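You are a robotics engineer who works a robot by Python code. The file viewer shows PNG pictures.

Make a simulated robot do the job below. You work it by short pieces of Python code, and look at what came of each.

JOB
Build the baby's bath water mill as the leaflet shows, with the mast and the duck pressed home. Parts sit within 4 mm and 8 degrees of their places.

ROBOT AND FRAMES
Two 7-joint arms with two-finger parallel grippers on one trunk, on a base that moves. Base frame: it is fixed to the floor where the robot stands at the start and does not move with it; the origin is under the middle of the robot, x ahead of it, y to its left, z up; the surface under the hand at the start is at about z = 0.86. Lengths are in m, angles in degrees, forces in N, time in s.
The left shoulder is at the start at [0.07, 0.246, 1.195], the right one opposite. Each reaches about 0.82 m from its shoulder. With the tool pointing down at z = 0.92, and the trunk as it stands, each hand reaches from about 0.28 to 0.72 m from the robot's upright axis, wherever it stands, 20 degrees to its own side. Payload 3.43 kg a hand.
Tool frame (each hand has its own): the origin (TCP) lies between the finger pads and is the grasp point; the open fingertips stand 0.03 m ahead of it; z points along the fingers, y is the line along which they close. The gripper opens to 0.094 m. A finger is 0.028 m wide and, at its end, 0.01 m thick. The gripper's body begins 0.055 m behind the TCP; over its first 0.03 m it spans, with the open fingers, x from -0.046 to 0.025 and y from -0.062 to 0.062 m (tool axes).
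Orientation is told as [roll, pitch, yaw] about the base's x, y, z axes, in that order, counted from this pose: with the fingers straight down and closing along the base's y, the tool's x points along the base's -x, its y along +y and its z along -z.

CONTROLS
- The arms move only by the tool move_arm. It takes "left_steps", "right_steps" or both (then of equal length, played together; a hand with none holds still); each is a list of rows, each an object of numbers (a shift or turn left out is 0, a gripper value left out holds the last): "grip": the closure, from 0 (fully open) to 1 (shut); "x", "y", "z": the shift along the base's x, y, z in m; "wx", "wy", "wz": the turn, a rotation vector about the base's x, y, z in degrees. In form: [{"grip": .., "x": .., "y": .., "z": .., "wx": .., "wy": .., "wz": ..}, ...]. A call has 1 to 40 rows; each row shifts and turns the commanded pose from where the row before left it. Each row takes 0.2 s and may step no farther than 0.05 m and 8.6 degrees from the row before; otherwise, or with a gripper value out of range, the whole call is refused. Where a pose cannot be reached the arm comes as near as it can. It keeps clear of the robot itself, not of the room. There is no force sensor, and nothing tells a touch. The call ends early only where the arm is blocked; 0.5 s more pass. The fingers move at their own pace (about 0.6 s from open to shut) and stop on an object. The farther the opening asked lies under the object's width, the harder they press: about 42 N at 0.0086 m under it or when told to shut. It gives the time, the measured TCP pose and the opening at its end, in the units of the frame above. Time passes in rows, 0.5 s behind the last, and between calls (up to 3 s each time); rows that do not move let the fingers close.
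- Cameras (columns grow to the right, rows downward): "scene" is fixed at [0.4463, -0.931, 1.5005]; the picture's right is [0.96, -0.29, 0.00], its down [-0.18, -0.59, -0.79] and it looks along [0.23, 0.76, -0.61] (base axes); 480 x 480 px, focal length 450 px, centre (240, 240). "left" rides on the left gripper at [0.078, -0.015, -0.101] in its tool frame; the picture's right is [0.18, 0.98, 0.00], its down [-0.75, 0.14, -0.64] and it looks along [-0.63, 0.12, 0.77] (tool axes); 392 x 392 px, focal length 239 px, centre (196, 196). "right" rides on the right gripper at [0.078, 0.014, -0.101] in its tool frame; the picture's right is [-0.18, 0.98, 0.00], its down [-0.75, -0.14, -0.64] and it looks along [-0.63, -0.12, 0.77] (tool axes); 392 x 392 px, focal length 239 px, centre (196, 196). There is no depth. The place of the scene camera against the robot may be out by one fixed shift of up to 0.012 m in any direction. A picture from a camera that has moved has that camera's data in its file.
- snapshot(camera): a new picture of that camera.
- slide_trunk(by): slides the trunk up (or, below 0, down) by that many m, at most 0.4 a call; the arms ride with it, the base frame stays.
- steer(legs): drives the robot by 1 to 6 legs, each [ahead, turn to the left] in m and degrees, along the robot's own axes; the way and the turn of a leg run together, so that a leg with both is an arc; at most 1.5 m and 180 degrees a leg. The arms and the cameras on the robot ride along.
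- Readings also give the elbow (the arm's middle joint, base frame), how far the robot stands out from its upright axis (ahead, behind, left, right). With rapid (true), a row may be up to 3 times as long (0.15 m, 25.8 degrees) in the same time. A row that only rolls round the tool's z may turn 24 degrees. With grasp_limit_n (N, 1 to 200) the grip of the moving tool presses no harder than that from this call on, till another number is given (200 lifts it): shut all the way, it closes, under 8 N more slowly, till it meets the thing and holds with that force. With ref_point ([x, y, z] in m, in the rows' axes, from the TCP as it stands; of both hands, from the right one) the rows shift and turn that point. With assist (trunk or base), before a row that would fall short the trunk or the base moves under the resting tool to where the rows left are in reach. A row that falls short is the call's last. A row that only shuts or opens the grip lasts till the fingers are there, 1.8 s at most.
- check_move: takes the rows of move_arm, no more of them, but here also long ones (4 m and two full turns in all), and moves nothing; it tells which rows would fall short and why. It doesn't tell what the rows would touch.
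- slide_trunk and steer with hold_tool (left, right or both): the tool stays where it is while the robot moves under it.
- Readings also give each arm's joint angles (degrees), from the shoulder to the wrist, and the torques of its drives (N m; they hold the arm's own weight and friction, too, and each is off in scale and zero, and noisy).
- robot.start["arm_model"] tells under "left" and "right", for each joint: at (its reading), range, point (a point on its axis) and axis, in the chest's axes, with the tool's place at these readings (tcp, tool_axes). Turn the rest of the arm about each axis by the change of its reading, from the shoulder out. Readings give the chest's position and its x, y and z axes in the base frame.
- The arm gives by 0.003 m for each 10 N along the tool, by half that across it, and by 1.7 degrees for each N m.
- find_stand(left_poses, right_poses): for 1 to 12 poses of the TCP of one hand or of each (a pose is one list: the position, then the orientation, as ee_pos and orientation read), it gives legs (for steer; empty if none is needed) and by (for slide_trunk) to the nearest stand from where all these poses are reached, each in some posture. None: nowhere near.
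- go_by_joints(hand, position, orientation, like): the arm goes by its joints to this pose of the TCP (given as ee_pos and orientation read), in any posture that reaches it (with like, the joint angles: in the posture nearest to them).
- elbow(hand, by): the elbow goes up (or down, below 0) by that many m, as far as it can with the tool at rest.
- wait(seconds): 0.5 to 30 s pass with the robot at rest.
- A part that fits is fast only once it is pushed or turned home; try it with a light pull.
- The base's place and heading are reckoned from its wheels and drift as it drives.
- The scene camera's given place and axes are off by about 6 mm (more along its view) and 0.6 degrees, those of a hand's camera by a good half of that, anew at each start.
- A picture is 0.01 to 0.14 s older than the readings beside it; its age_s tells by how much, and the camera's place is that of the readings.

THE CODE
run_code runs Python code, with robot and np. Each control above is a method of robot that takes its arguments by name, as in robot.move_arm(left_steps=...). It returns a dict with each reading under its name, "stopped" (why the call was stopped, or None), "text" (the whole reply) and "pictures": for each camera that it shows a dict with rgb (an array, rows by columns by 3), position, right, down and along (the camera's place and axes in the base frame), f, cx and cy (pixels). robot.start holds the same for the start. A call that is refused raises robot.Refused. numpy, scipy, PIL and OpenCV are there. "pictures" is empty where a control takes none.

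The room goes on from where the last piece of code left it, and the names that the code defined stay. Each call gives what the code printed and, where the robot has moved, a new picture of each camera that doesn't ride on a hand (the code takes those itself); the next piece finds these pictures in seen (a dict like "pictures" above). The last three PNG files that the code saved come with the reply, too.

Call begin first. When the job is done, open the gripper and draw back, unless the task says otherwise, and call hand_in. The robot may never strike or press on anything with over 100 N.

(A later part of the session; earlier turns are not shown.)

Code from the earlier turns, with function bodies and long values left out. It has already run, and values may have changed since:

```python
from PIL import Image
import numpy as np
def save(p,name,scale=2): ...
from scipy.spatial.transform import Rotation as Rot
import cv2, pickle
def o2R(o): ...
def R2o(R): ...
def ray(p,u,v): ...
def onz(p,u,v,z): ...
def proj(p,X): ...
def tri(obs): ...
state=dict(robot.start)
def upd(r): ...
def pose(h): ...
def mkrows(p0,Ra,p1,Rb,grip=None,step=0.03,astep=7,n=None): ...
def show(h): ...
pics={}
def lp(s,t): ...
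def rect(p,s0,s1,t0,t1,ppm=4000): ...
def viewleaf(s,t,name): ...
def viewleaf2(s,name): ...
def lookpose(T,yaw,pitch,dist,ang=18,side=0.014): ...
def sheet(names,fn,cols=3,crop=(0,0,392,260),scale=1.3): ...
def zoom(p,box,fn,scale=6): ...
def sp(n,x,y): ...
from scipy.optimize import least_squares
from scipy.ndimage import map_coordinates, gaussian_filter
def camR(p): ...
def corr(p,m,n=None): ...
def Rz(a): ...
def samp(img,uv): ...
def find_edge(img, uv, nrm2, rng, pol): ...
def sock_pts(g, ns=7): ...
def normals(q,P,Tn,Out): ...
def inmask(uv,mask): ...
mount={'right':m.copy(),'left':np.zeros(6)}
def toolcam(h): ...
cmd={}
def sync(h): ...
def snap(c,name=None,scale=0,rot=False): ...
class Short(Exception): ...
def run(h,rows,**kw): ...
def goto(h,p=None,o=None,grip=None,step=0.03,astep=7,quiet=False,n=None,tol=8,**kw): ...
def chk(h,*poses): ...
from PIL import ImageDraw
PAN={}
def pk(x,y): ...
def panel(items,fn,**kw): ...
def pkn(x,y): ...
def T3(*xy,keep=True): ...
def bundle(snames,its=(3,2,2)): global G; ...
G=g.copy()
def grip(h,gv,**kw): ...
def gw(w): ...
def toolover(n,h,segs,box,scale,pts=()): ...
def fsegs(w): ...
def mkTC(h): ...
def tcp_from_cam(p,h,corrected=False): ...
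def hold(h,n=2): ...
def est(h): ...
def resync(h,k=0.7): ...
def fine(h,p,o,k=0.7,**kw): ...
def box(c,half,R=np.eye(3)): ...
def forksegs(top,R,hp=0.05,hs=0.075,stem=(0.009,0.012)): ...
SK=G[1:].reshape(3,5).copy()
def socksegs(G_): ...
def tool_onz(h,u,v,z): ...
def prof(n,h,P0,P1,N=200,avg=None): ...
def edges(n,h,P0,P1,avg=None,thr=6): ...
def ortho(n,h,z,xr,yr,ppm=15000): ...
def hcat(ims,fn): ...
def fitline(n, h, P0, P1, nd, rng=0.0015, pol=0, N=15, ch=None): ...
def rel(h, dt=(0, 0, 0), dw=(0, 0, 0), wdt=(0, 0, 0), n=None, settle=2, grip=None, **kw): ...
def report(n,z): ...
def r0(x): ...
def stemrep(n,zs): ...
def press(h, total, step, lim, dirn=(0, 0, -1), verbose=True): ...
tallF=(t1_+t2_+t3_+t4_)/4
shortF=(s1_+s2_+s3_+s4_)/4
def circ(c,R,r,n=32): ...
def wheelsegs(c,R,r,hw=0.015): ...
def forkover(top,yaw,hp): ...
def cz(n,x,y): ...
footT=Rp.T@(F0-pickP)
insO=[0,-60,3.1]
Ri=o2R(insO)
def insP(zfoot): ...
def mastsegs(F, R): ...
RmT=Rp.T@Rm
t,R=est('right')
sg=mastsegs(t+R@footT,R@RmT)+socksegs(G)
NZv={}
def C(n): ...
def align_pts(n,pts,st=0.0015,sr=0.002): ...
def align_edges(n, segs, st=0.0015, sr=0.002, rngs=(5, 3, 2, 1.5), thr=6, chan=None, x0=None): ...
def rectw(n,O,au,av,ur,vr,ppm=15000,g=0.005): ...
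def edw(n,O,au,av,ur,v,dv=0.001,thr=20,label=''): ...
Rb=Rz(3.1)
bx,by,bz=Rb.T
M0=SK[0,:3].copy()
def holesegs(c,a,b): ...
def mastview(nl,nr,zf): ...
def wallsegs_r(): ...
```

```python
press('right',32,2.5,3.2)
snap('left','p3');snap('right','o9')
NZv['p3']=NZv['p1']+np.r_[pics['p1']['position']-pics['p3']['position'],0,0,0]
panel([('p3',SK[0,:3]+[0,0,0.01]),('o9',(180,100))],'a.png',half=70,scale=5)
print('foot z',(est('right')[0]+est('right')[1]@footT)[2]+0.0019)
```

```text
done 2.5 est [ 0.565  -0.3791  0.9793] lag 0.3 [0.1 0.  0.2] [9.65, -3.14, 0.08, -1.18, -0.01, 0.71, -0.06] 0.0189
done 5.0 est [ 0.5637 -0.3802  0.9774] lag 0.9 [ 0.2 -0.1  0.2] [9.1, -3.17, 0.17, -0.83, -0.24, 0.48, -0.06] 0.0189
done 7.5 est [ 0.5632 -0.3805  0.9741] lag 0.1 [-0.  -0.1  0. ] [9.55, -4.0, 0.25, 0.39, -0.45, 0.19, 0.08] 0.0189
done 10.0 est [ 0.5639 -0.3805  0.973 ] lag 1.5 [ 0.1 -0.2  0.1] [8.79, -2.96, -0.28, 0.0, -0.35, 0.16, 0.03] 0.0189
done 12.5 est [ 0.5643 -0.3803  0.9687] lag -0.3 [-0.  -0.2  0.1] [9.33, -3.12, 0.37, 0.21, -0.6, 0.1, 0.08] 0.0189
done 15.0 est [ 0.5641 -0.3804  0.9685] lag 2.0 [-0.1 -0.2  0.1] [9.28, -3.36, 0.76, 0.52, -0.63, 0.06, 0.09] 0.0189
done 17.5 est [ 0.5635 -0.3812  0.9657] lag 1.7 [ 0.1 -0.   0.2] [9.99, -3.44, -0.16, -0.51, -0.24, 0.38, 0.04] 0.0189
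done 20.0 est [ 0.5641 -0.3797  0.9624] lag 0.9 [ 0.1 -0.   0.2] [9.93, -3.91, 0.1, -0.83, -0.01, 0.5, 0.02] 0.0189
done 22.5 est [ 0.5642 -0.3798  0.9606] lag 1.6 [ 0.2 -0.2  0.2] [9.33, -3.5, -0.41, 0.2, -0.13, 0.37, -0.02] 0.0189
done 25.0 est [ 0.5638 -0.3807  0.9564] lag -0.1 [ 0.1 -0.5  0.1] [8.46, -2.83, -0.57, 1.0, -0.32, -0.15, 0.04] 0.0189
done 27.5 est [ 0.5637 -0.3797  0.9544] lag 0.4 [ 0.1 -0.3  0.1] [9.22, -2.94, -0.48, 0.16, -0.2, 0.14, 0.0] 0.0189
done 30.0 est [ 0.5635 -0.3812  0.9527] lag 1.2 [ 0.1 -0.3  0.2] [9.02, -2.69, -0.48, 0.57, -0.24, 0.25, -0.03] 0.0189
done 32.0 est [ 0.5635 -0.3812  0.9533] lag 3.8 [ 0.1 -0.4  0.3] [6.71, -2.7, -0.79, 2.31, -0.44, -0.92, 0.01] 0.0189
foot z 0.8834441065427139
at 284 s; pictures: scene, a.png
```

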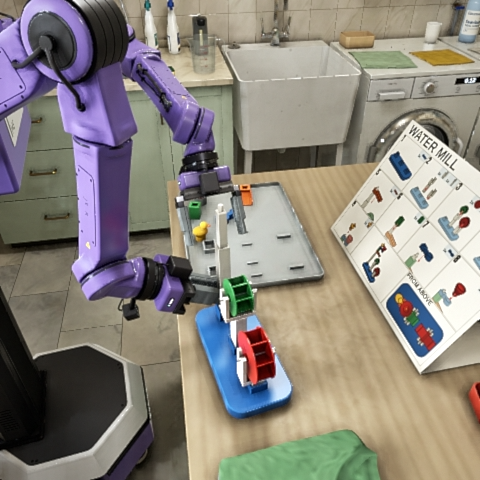

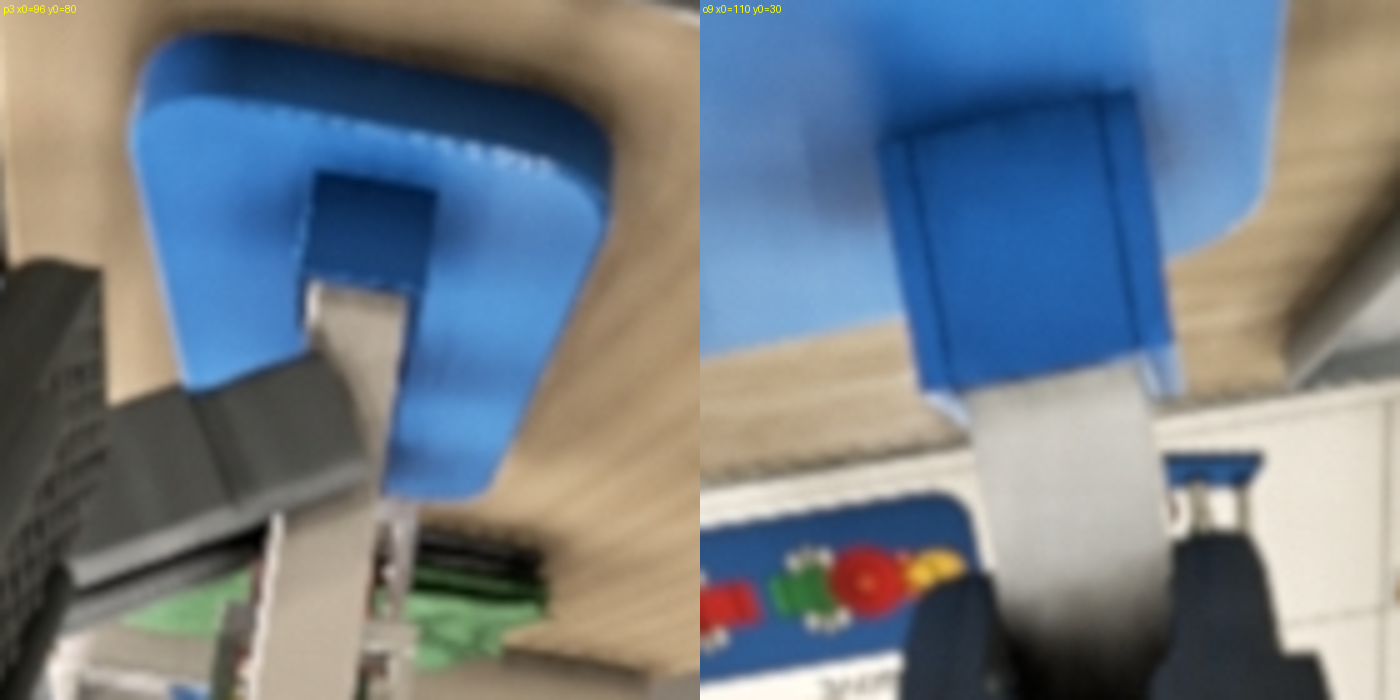

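```python
edw('p3',M0+by*0.0145,bz,bx,(-0.04,0.005),0,0.008,thr=12,label='wall z')
edw('o9',M0-bx*0.0145,bz,by,(-0.04,0.005),0,0.006,thr=8,label='wall z')
def masttop():
    p=snap('scene','tmp'); return edw('tmp',M0+by*0.005,bz,bx,(0.20,0.24),0,0.002,thr=12,label='peg top')
masttop()
for k in range(5):
    press('right',2,2,99); snap('right','o10'); 
    NZv['o10']=np.r_[pics['o9']['position']-pics['o10']['position'],0,0,0]
    edw('o10',M0-bx*0.0145,bz,by,(-0.04,0.005),0,0.006,thr=15,label='wall z'); masttop()
```

```text
p3 wall z at 0: -39.2(+47) -30.1(-12) -25.3(-36) -0.7(+14) 2.3(+34)
o9 wall z at 0: -31.6(-11) -29.2(-22) -27.4(-28) -24.8(+24) -23.0(+11) -21.1(+9) 0.9(+108) 3.7(+20)
tmp peg top at 0: 200.3(-29) 202.9(+13) 212.1(+23) 216.7(-37) 233.9(-102) 237.4(+18)
done 2.0 est [ 0.5634 -0.3812  0.9533] lag 5.8 [ 0.1 -0.5  0.3] [3.77, -1.52, -0.92, 3.94, -0.63, -2.07, 0.04] 0.0189
o10 wall z at 0: -31.0(-15) -28.6(-25) -27.5(-29) -26.5(-24) -24.6(+26) 1.0(+106) 3.8(+21)
tmp peg top at 0: 200.3(-29) 202.3(+18) 212.1(+22) 216.6(-38) 233.9(-104) 237.5(+19)
done 2.0 est [ 0.5634 -0.3811  0.9533] lag 7.8 [ 0.  -0.5  0.2] [1.53, -1.69, -0.67, 4.35, -0.58, -2.82, -0.02] 0.0189
o10 wall z at 0: -29.6(-20) -28.5(-24) -27.5(-28) -24.7(+26) 1.1(+109) 4.0(+21)
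tmp peg top at 0: 200.3(-28) 202.3(+17) 211.8(+18) 216.4(-39) 231.5(+18) 234.4(-114) 237.7(+25)
done 2.0 est [ 0.5639 -0.3813  0.953 ] lag 9.5 [-0.1 -0.6 -0. ] [-1.77, -0.6, 0.02, 6.06, -1.11, -3.94, -0.05] 0.0189
o10 wall z at 0: -30.4(-15) -28.0(-25) -26.6(-28) -24.3(+25) 1.5(+109) 4.2(+21)
tmp peg top at 0: 200.3(-31) 202.7(+14) 211.8(+21) 216.6(-38) 231.5(+17) 234.5(-109) 237.8(+23)
done 2.0 est [ 0.5632 -0.3804  0.9526] lag 11.1 [-0.  -0.9  0. ] [-3.41, -0.1, -0.84, 6.07, -0.73, -4.6, -0.07] 0.0189
o10 wall z at 0: -28.5(-20) -26.6(-24) -25.7(-25) -23.4(+22) 2.4(+104) 4.7(+21)
tmp peg top at 0: 200.3(-34) 202.5(+15) 212.0(+25) 216.4(-40) 235.4(-91) 239.1(+17)
done 2.0 est [ 0.564  -0.3796  0.9517] lag 12.2 [-0.  -1.5  0.1] [-5.26, 0.17, -1.14, 6.71, -0.87, -5.39, -0.07] 0.0189
o10 wall z at 0: -25.2(-25) -24.3(-27) -21.7(+22) 3.9(+105)
tmp peg top at 0: 200.3(-32) 202.7(+15) 212.1(+25) 216.5(-38) 235.7(-92) 239.2(+21)
at 287 s; pictures: scene
```

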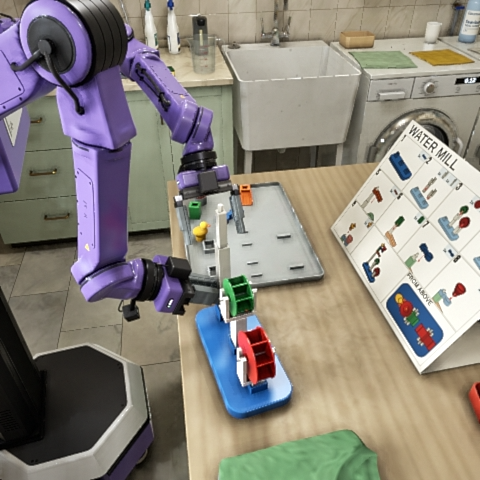

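```python
def mark(n):
    # hand picture: socket rim against fingers; left picture: plate against table; scene: peg top
    snap('right',n+'r'); snap('left',n+'l'); NZv[n+'r']=np.r_[pics['o9']['position']-pics[n+'r']['position'],0,0,0]; NZv[n+'l']=NZv['p1']+np.r_[pics['p1']['position']-pics[n+'l']['position'],0,0,0]
    edw(n+'l',M0+by*0.0145,bz,bx,(-0.045,0.005),0,0.008,thr=25,label='plate/wall z'); edw(n+'r',M0-bx*0.0145,bz,by,(-0.005,0.008),0,0.006,thr=60,label='rim in hand pic'); masttop()
mark('q0')
press('right',11,4,99,dirn=(0,0,1)); mark('q1')
for k in range(3):
    press('right',2,2,99,dirn=(0,0,1)); mark('q%d'%(k+2))
```

```text
q0l plate/wall z at 0: -39.9(+39) -25.9(-33) 1.7(+33)
q0r rim in hand pic at 0: 3.9(+106)
tmp peg top at 0: 200.3(-31) 202.6(+14) 212.0(+24) 216.4(-38) 235.7(-92) 239.2(+21)
done 4.0 est [ 0.564  -0.3796  0.9517] lag -8.2 [-0.  -1.5  0. ] [-1.66, -0.63, -0.39, 5.93, -0.98, -4.17, -0.12] 0.0189
done 8.0 est [ 0.5642 -0.3796  0.9518] lag -4.3 [ 0.  -1.4  0.1] [4.29, -2.69, -0.12, 3.71, -0.7, -2.25, 0.01] 0.0189
done 11.0 est [ 0.5646 -0.3803  0.9523] lag -1.8 [-0.  -1.1  0. ] [8.4, -3.38, -0.22, 1.82, -0.51, -0.55, 0.02] 0.0189
q1l plate/wall z at 0: -40.7(+43) -26.5(-33) 1.2(+30)
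q1r rim in hand pic at 0: 2.8(+107)
tmp peg top at 0: 200.6(-23) 203.3(+18) 212.2(+20) 217.1(-46) 233.8(-99) 237.5(+19)
done 2.0 est [ 0.5636 -0.3807  0.9527] lag -0.2 [-0.  -0.5  0. ] [10.18, -3.77, 0.21, 1.23, -0.64, 0.31, 0.04] 0.0189
q2l plate/wall z at 0: -39.8(+46) -25.8(-35) 2.1(+34)
q2r rim in hand pic at 0: 1.5(+103)
tmp peg top at 0: 200.7(-35) 203.1(+35) 216.9(-34) 229.8(+17) 232.9(-108) 236.4(+20)
done 2.0 est [ 0.5641 -0.3802  0.9535] lag 1.0 [ 0.  -0.1  0.4] [11.47, -4.04, 0.68, 0.31, -0.3, 0.94, 0.05] 0.0189
q3l plate/wall z at 0: -39.5(+44) -25.4(-33)
q3r rim in hand pic at 0: 0.4(+111)
tmp peg top at 0: 203.8(+12) 208.5(-14) 216.9(-24) 229.7(+17) 232.8(-109) 236.3(+23)
done 2.0 est [ 0.5647 -0.3809  0.9566] lag -0.1 [0.6 0.2 0.2] [12.33, -4.4, 0.34, -0.56, -0.23, 1.06, -0.14] 0.0189
q4l plate/wall z at 0: -37.3(+49) -23.4(-35)
q4r rim in hand pic at 0: -0.3(+112)
tmp peg top at 0: 209.2(-18) 217.4(-12) 229.7(+15) 232.8(-109) 236.1(+20)
at 292 s; pictures: scene
```

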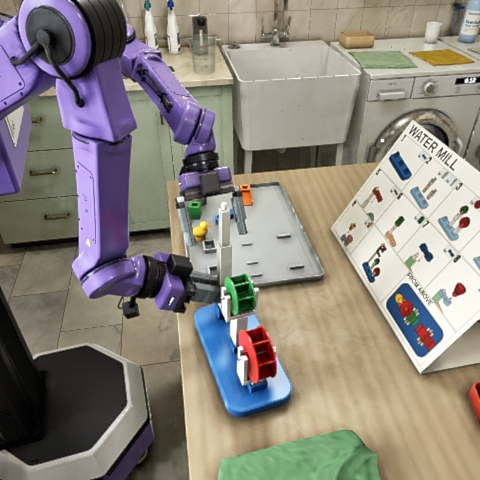

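```python
press('right',4.5,1.5,99); mark('q5')
grip('right',gw(0.045)); mark('q6')
goto('right',cmd['right'][0]-0.05*Ri[:,2]+[0,0,0.0],None,step=0.012); hold('right'); snap('right','q7r'); snap('left','q7l'); snap('scene','s16')
NZv['q7l']=NZv['p1']+np.r_[pics['p1']['position']-pics['q7l']['position'],0,0,0]
sg=mastsegs(np.array([*M0[:2],0.8825]),Rb)
panel([('q7l',SK[0,:3]+[0,0,0.02]),('q7r',(180,90))],'a.png',half=80,scale=4.5,segs=sg)
panel([('s16',[0.588,-0.42,0.99])],'b.png',half=110,scale=4.5,segs=sg+forkover(tallF,3.3,0.042)+forkover(shortF,3,0.052))
```

```text
done 1.5 est [ 0.564  -0.38    0.9554] lag 0.4 [ 0.3 -0.1  0.2] [11.38, -3.27, 0.04, -1.49, 0.06, 1.23, -0.18] 0.0189
done 3.0 est [ 0.5642 -0.3788  0.9543] lag 0.8 [ 0.1 -0.1  0.1] [11.03, -2.91, -0.43, -1.92, 0.18, 1.16, -0.06] 0.0189
done 4.5 est [ 0.5637 -0.3787  0.9547] lag 2.7 [ 0.  -0.4  0.2] [10.57, -2.93, -0.76, -1.91, 0.32, 0.96, 0.0] 0.0189
q5l plate/wall z at 0: -40.4(+41) -26.3(-32)
q5r rim in hand pic at 0: 1.0(+112)
tmp peg top at 0: 201.3(-31) 204.7(+28) 218.0(-25) 233.9(-101) 237.5(+19)
width 0.045
q6l plate/wall z at 0: -41.0(+40) -26.7(-36)
q6r rim in hand pic at 0: -0.1(+95)
tmp peg top at 0: 201.5(-39) 204.8(+12) 212.2(+40) 217.8(-42) 229.9(+14) 233.2(-101) 238.0(+24)
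right cmd [ 0.5212 -0.3833  0.977 ] [ -0.  -60.    3.1] err [0.3 0.5 0.4] [0.2 0.1 0.2] w 0.045 q [133.9, 23.6, -31.8, 141.4, -67.6, 88.0, -27.1]
at 297 s; pictures: scene, a.png, b.png
```

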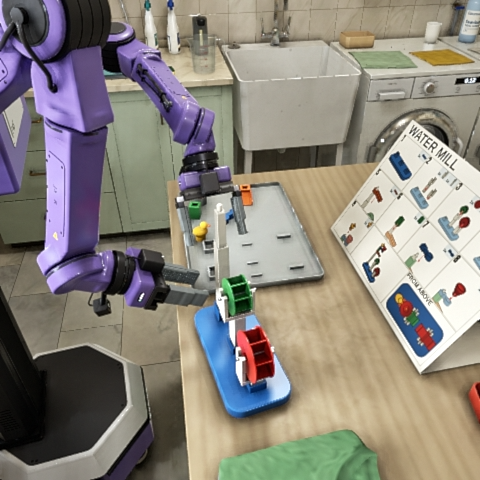

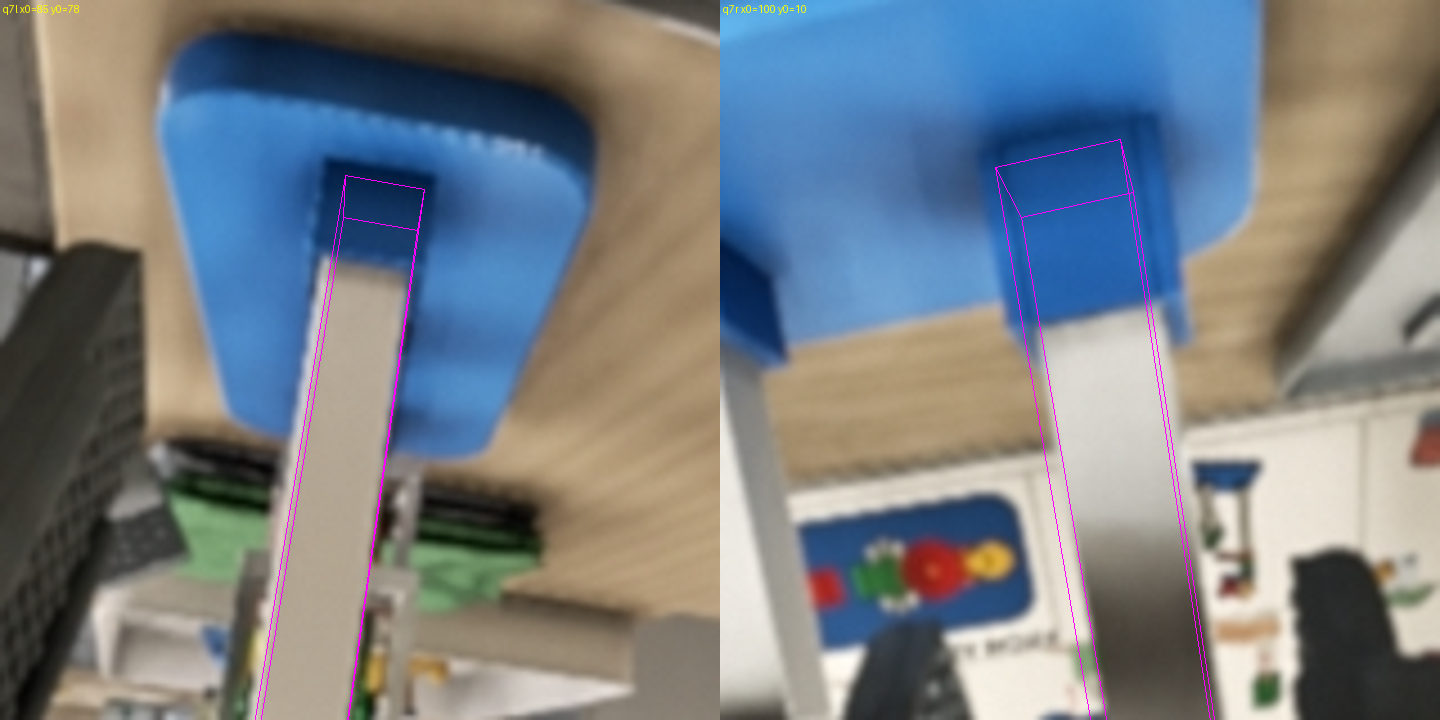

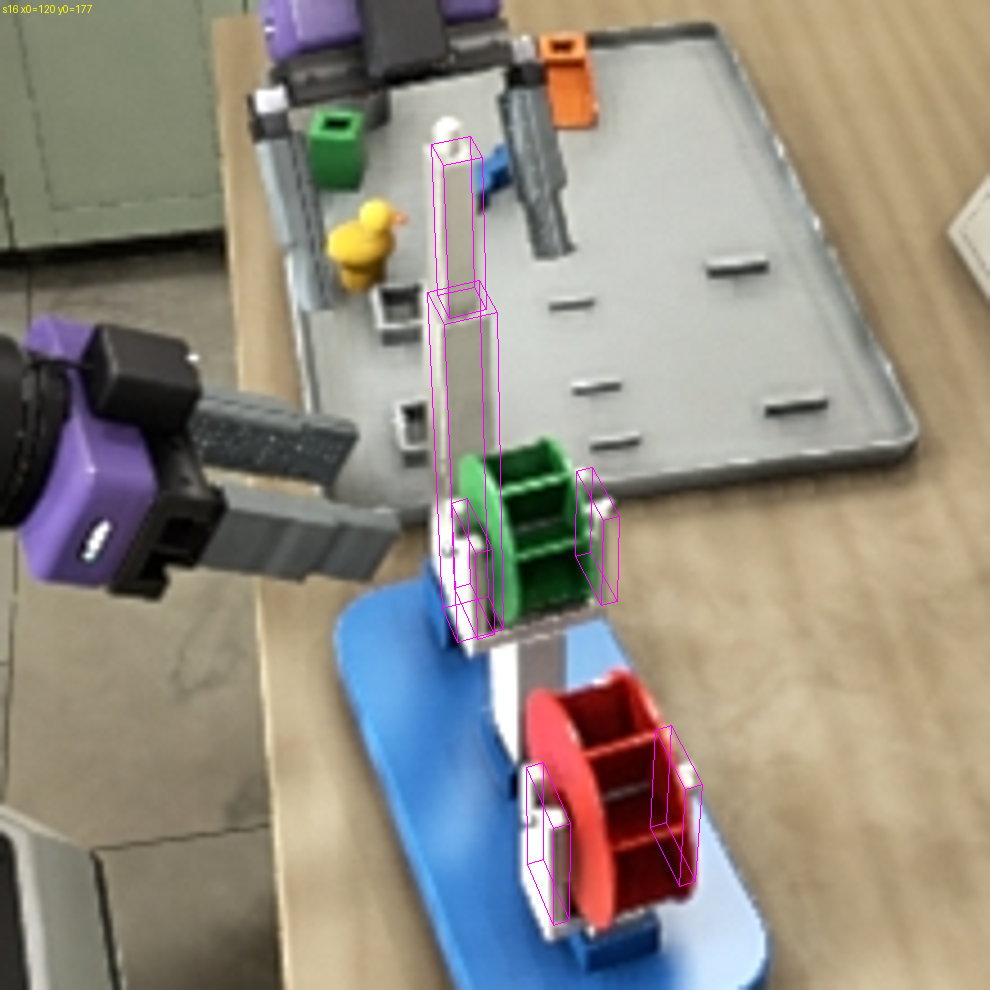

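```python
goto('left',[0.60,-0.15,1.07],None,quiet=True)
goto('left',[0.58,0.10,1.18],[0,-25,-70],quiet=True)
goto('left',[0.52,0.30,1.22],[0,-10,-50])
goto('right',[0.54,-0.375,1.0],None,step=0.015,quiet=True) if False else None
chk('right',([0.535,-0.33,0.99],insO),([0.60,-0.27,1.02],insO),([0.68,-0.2,1.04],[0,-20,0]),([0.68,-0.03,1.02],[0,0,0]))
```

```text
left cmd [0.52 0.3  1.22] [  0. -10. -50.] err [-2.2  0.8  0.3] [-0.1 -0.3  0. ] w 0.094 q [142.8, 83.1, 66.4, 126.3, -24.1, -123.1, 38.6]
6 right hand would fall short: row 1, 2 (row 1: joint 4 at its end (1 is at the shoulder); short by 0.028 m and 0.0 degrees; another posture of the arm reaches the last pose; with assist the robot looks for a place from which the rows are in reach)
at 303 s; pictures: scene
```

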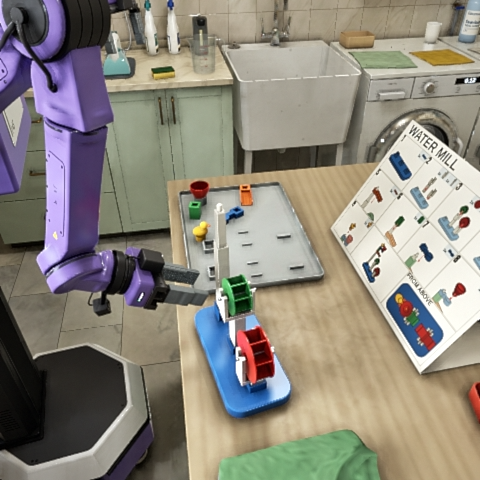

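```python
path=[([0.521,-0.36,0.975],[0,-60,15]),([0.53,-0.31,0.975],[0,-60,30]),([0.55,-0.26,0.975],[0,-60,35]),([0.63,-0.20,1.02],[0,-45,30]),([0.68,-0.12,1.04],[0,-15,10]),([0.68,-0.03,1.02],[0,0,0])]
chk('right',*path)
```

```text
8 every row is in reach
at 303 s; pictures: scene
```

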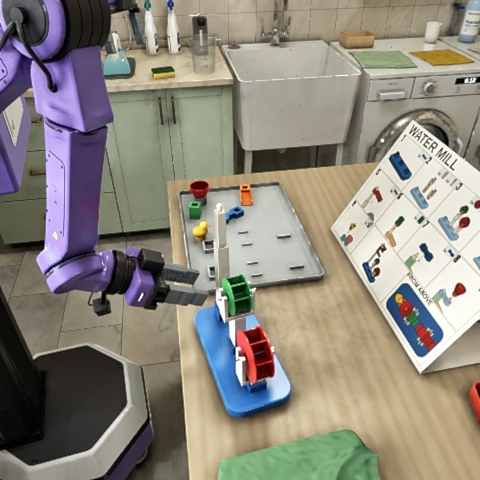

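```python
for p_,o_ in path: goto('right',p_,o_,step=0.02,astep=5,quiet=True)
grip('right',0)
vs=[([0.635,0.0,1.0],[0,0,0]),([0.72,0.02,0.98],[0,0,0]),([0.70,0.02,0.99],[0,0,-85]),([0.625,0.035,1.0],[0,0,-85]),([0.63,-0.06,0.99],[0,0,-85]),([0.63,-0.05,1.0],[0,-5,70]),([0.71,0.0,0.99],[0,-5,70])]
for i,(p_,o_) in enumerate(vs):
    goto('right',p_,o_,quiet=(i%2==0)); hold('right',3); snap('right','r%d'%i)
sheet(['r%d'%i for i in range(4)],'sheet.png',cols=2,scale=1.9)
sheet(['r%d'%i for i in range(4,7)],'a.png',cols=2,scale=1.9)
```

```text
width 0.0934
right cmd [0.72 0.02 0.98] [0. 0. 0.] err [1.1 3.5 1.3] [ 0.   0.1 -0.1] w 0.0934 q [109.2, -12.9, 33.8, 55.1, -12.5, -71.1, 60.7]
right cmd [0.625 0.035 1.   ] [  0.   0. -85.] err [1.5 1.3 2.3] [-0.1 -0.2  0.2] w 0.0934 q [129.8, -16.8, 32.0, 84.0, -5.8, -54.8, 146.4]
right cmd [ 0.63 -0.05  1.  ] [ 0. -5. 70.] err [ 0.3  0.5 -0.4] [ 0.3  0.4 -0.1] w 0.0934 q [113.0, 20.5, 54.2, 97.9, -50.7, -66.6, 12.9]
at 333 s; pictures: scene, sheet.png, a.png
```

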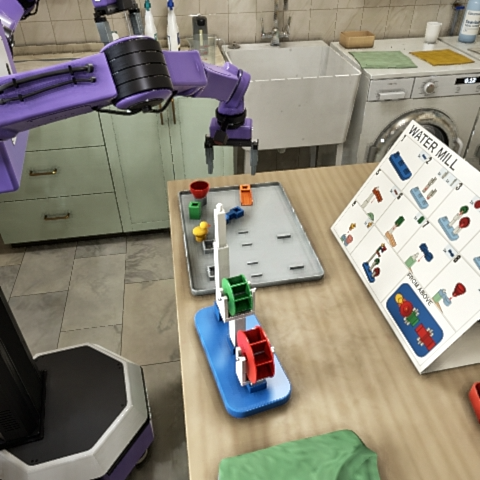

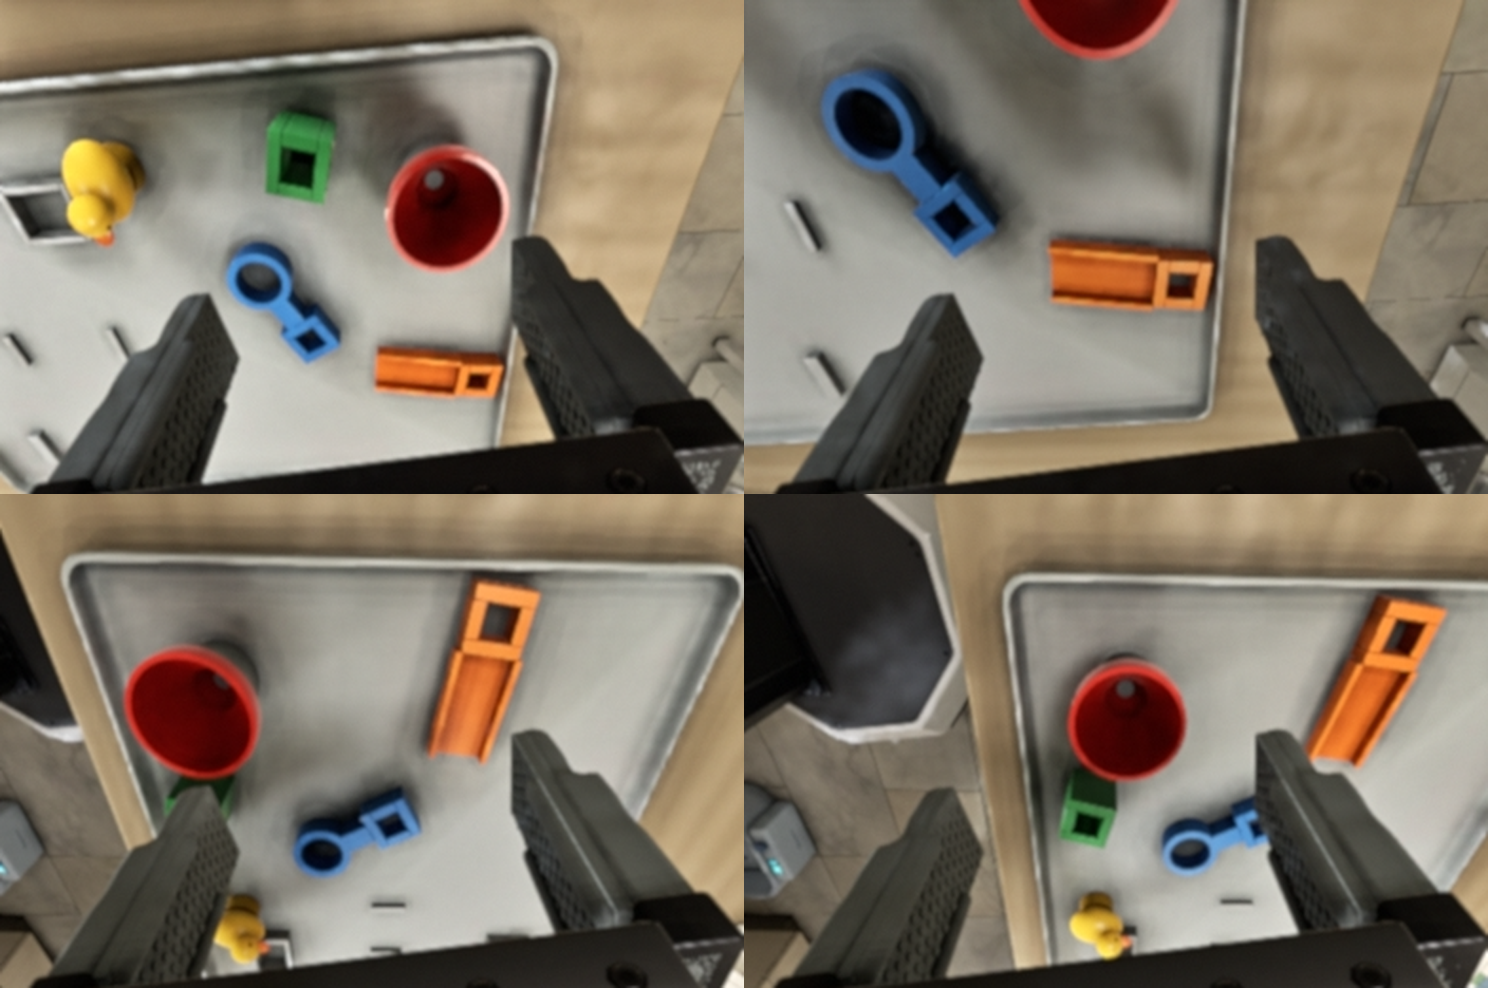

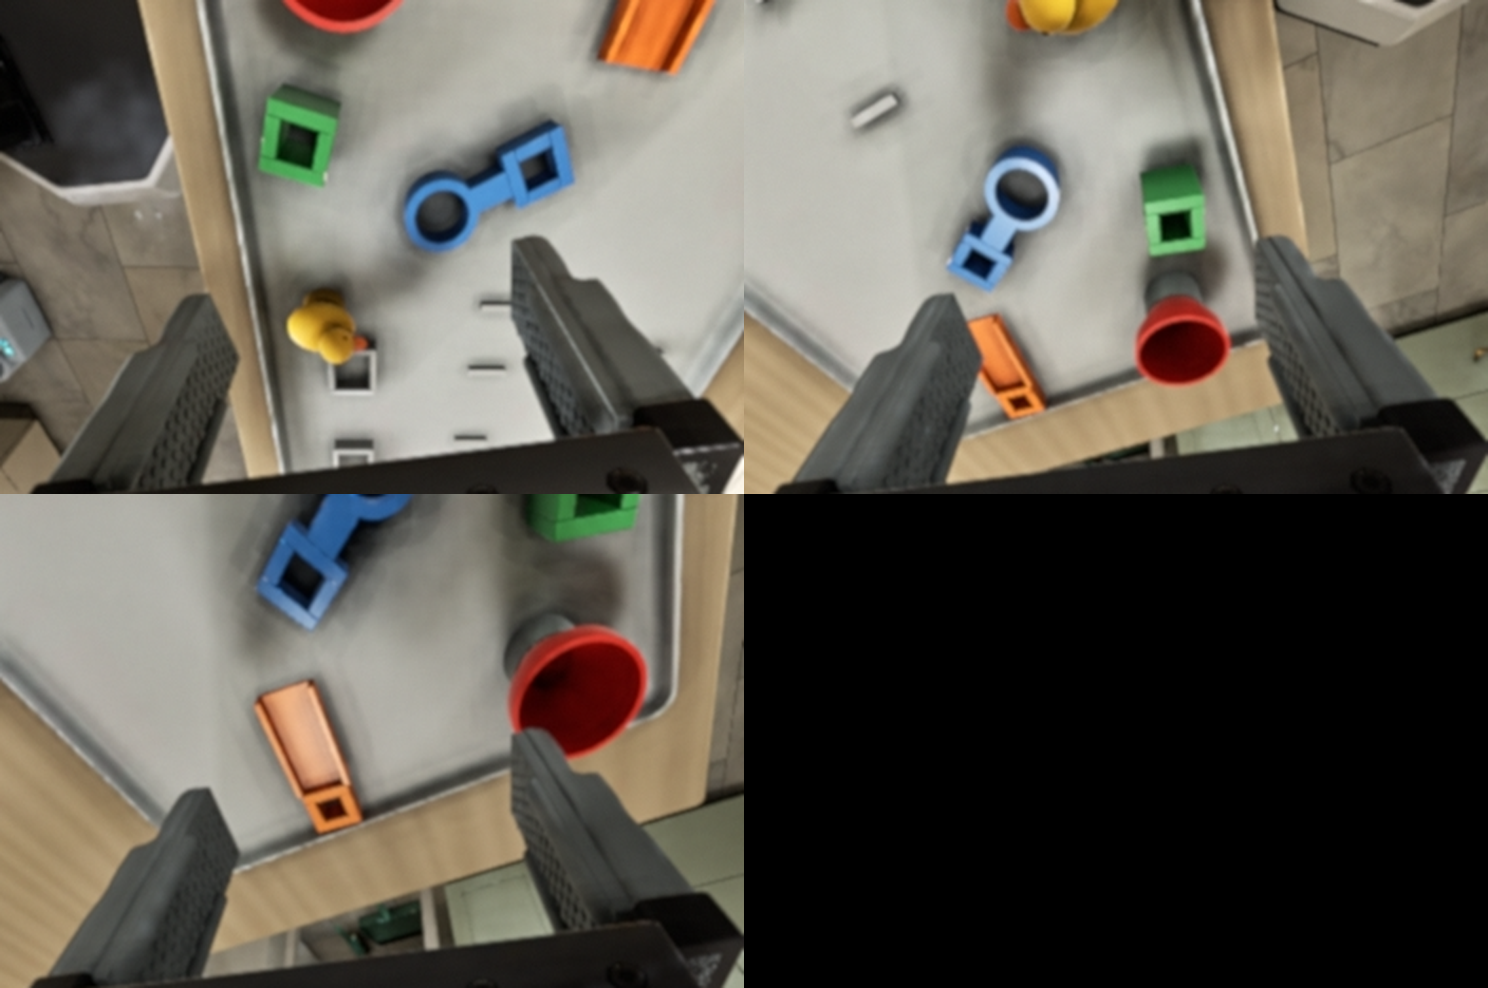

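```python
cc=tri([(C('r1'),(1182-744)/1.9,286/1.9),(C('r2'),499/1.9,(622-494)/1.9),(C('r6'),333/1.9,(808-494)/1.9)]);print(cc)
cc=cc[0]
panel([(n,cc+[-0.005,-0.018,0]) for n in ['r0','r1','r2','r3','r6','t2']],'a.png',half=60,scale=4.2); PA=dict(PAN)
panel([(n,cc) for n in ['r0','r1','r2','r3','r6','t2']],'b.png',half=25,scale=10); PB=dict(PAN)
```

```text
(array([0.7605, 0.0504, 0.8778]), [array([0.2, 0.2]), array([0.5, 0.3]), array([ 0.5, -0.4])])
at 333 s; pictures: a.png, b.png
```

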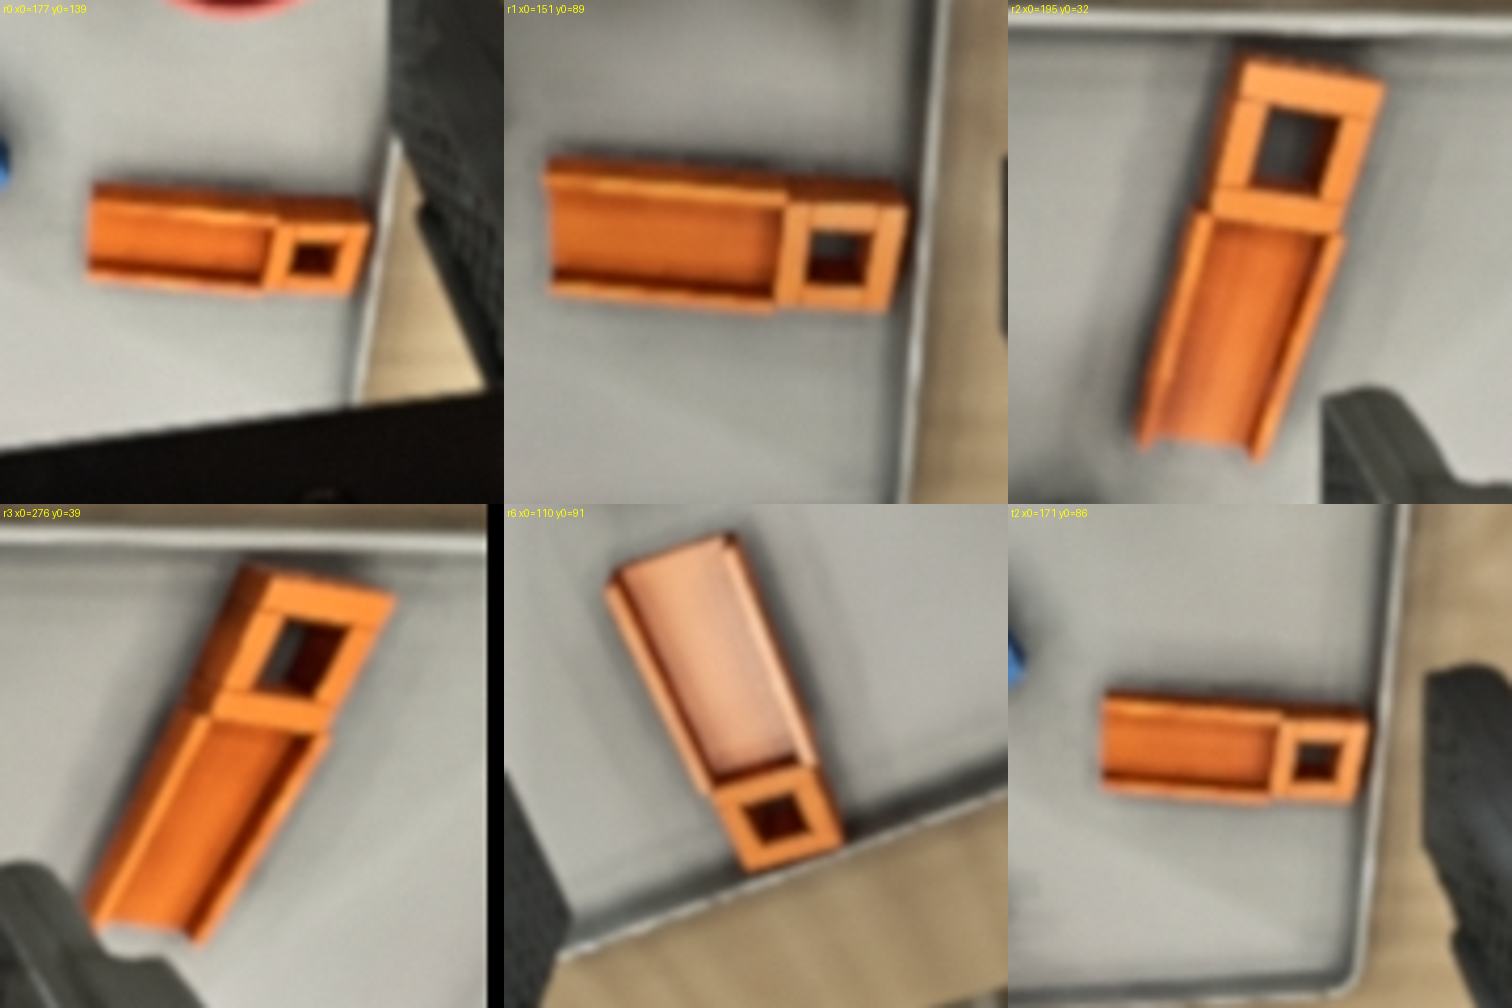

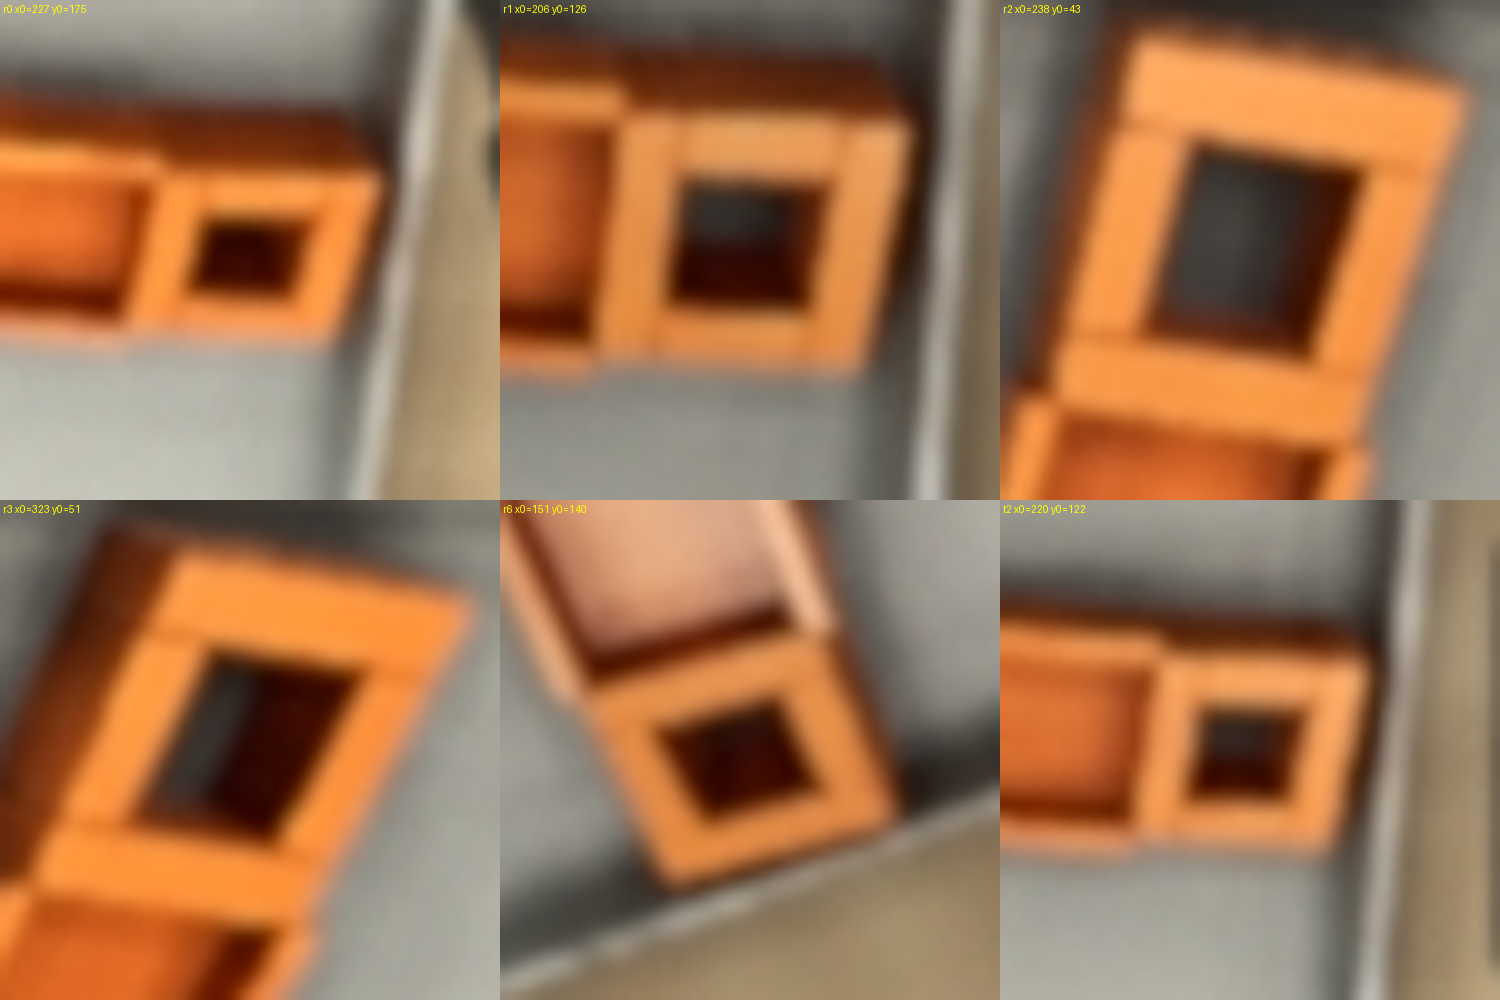

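```python
def multi(ptlists,st=0.001,sr=0.001,verbose=True):
    obs=[[pkn(*a) for a in l] for l in ptlists]
    vn=sorted({o[0] for ob in obs for o in ob}); ix={n:i for i,n in enumerate(vn)}
    base={n:corr(pics[n],mount[pics[n].get('hand','right') if 'tcp' in pics[n] else 'scene']) for n in vn}
    X=np.array([tri([(base[n],u,v) for n,u,v in ob])[0] for ob in obs])
    def res(x):
        nz=x[:6*len(vn)].reshape(-1,6);X_=x[6*len(vn):].reshape(-1,3); qs={n:corr(base[n],np.zeros(6),nz[ix[n]]) for n in vn}
        return np.concatenate([(proj(qs[n],X_[k])-[u,v])/0.35 for k,ob in enumerate(obs) for n,u,v in ob]+[(nz[:,:3]/st).ravel(),(nz[:,3:]/sr).ravel()])
    so=least_squares(res,np.r_[np.zeros(6*len(vn)),X.ravel()],x_scale=1e-3,loss='soft_l1')
    nz=so.x[:6*len(vn)].reshape(-1,6);X=so.x[6*len(vn):].reshape(-1,3)
    if verbose: print('rms px %.2f'%(np.std(so.fun[:-6*len(vn)])*0.35),{n:tuple((nz[ix[n],:3]*1e3).round(1).tolist()) for n in vn}); print(X)
    return X
def sqfit(X):
    # X: corners in order (-,+),(+,+),(+,-),(-,-), optionally repeated
    X=X.reshape(-1,4,3); c=X.mean((0,1)); ex=(X[:,1]+X[:,2]-X[:,0]-X[:,3])/2; ey=(X[:,0]+X[:,1]-X[:,2]-X[:,3])/2
    print('sizes',np.linalg.norm(ex,axis=1)*1e3,np.linalg.norm(ey,axis=1)*1e3)
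    w=np.linalg.norm(ex,axis=1)[:,None]; ex=(ex*w).sum(0);ey=(ey*w).sum(0); ex/=np.linalg.norm(ex);ey/=np.linalg.norm(ey)
    U,_,Vt=np.linalg.svd(np.stack([ex,ey,np.cross(ex,ey)],1)); R=U@Vt
    print('centre',c,'rpy',Rot.from_matrix(R).as_euler('xyz',degrees=True).round(2)); return c,R
PAN.update(PB)
Xc=multi([[(381,175),(910,121),(1134,35),(178,550),(895,822),(1368,659)],
[(333,345),(863,374),(1470,92),(474,600),(670,888),(1333,852)],
[(595,358),(1357,443),(300,926),(583,695),(1135,838)],
[(163,175),(623,112),(1050,397),(30,885),(818,632),(1160,653)],
[(316,220),(830,181),(1192,140),(210,648),(826,790),(1310,707)],
[(294,299),(808,314),(1368,168),(369,671),(705,826),(1292,803)],
[(187,295),(666,308),(1312,361),(275,848),(656,729),(1187,800)],
[(204,217),(682,177),(1142,335),(130,826),(779,696),(1199,706)],
[(345,118),(868,60),(108,522)]])
chC,chR=sqfit(Xc[:8])
PAN.update(PA)
Xt=multi([[(90,203),(546,178),(1143,447),(97,932),(727,541),(1102,703)],[(88,277),(551,289),(1257,462),(199,945),(610,588),(1103,785)],[(277,219),(788,198),(1204,214),(205,717),(810,762),(1282,717)],[(263,291),(776,308),(1337,236),(322,738),(707,793),(1270,799)]])
print((Xt-chC)@chR*1e3,(Xc[8]-chC)@chR*1e3)
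```

```text
rms px 0.23 {'r0': (-0.6, 0.5, -0.1), 'r1': (0.6, 0.1, 0.1), 'r2': (0.0, 0.1, 0.1), 'r3': (0.4, -0.7, 0.4), 'r6': (-0.8, -0.3, -0.4), 't2': (0.3, 0.3, -0.1)}
[[0.7504 0.066  0.8786]
 [0.7758 0.0601 0.8798]
 [0.7703 0.0348 0.8782]
 [0.7448 0.0407 0.8786]
 [0.7552 0.0585 0.8787]
 [0.7689 0.0555 0.8787]
 [0.7656 0.042  0.8789]
 [0.7521 0.045  0.8792]
 [0.7522 0.0652 0.8624]]
sizes [26.1464 13.9353] [25.9778 13.8796]
centre [0.7604 0.0503 0.8788] rpy [  1.08  -0.54 -12.74]
rms px 0.24 {'r0': (-0.4, 0.6, -0.3), 'r1': (0.3, -0.5, 0.3), 'r2': (0.3, -0.0, 0.1), 'r3': (-0.2, -0.1, 1.3), 'r6': (-0.5, -0.1, -0.8), 't2': (0.5, 0.1, -0.2)}
[[ 0.7324 -0.0115  0.8717]
 [ 0.7589 -0.0169  0.8734]
 [ 0.7442  0.0405  0.8776]
 [ 0.7703  0.0343  0.8789]]
[[-13.6973 -66.5324  -5.7626]
 [ 13.2833 -65.9843  -4.264 ]
 [-13.594  -13.1761  -0.8206]
 [ 13.2208 -13.4724   0.2317]] [-11.4054  12.3853 -16.5864]
at 333 s; pictures: none, as the robot has not moved
```

```python
cs=tri([(C('r0'),298/1.9,167/1.9),(C('r4'),297/1.9,146/1.9),(C('r5'),(1176-744)/1.9,225/1.9)])[0]
chh=tri([(C('r0'),311/1.9,340/1.9),(C('r4'),540/1.9,167/1.9),(C('r5'),(979-744)/1.9,264/1.9)])[0]
cr=tri([(C('r0'),259/1.9,279/1.9),(C('r4'),440/1.9,214/1.9),(C('r5'),(1022-744)/1.9,195/1.9)])[0]
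print(cs,chh,cr)
panel([(n,cs-[0,0,0.005]) for n in ['r0','r3','r4','r5','t2','r6']],'a.png',half=31,scale=8); PA=dict(PAN)
panel([(n,chh) for n in ['r0','r1','r2','r4','r5','r6']],'b.png',half=31,scale=8); PB=dict(PAN)
```

```text
[ 0.6077 -0.0233  0.8994] [ 0.7085 -0.047   0.8789] [ 0.6653 -0.0642  0.8776]
at 333 s; pictures: a.png, b.png
```

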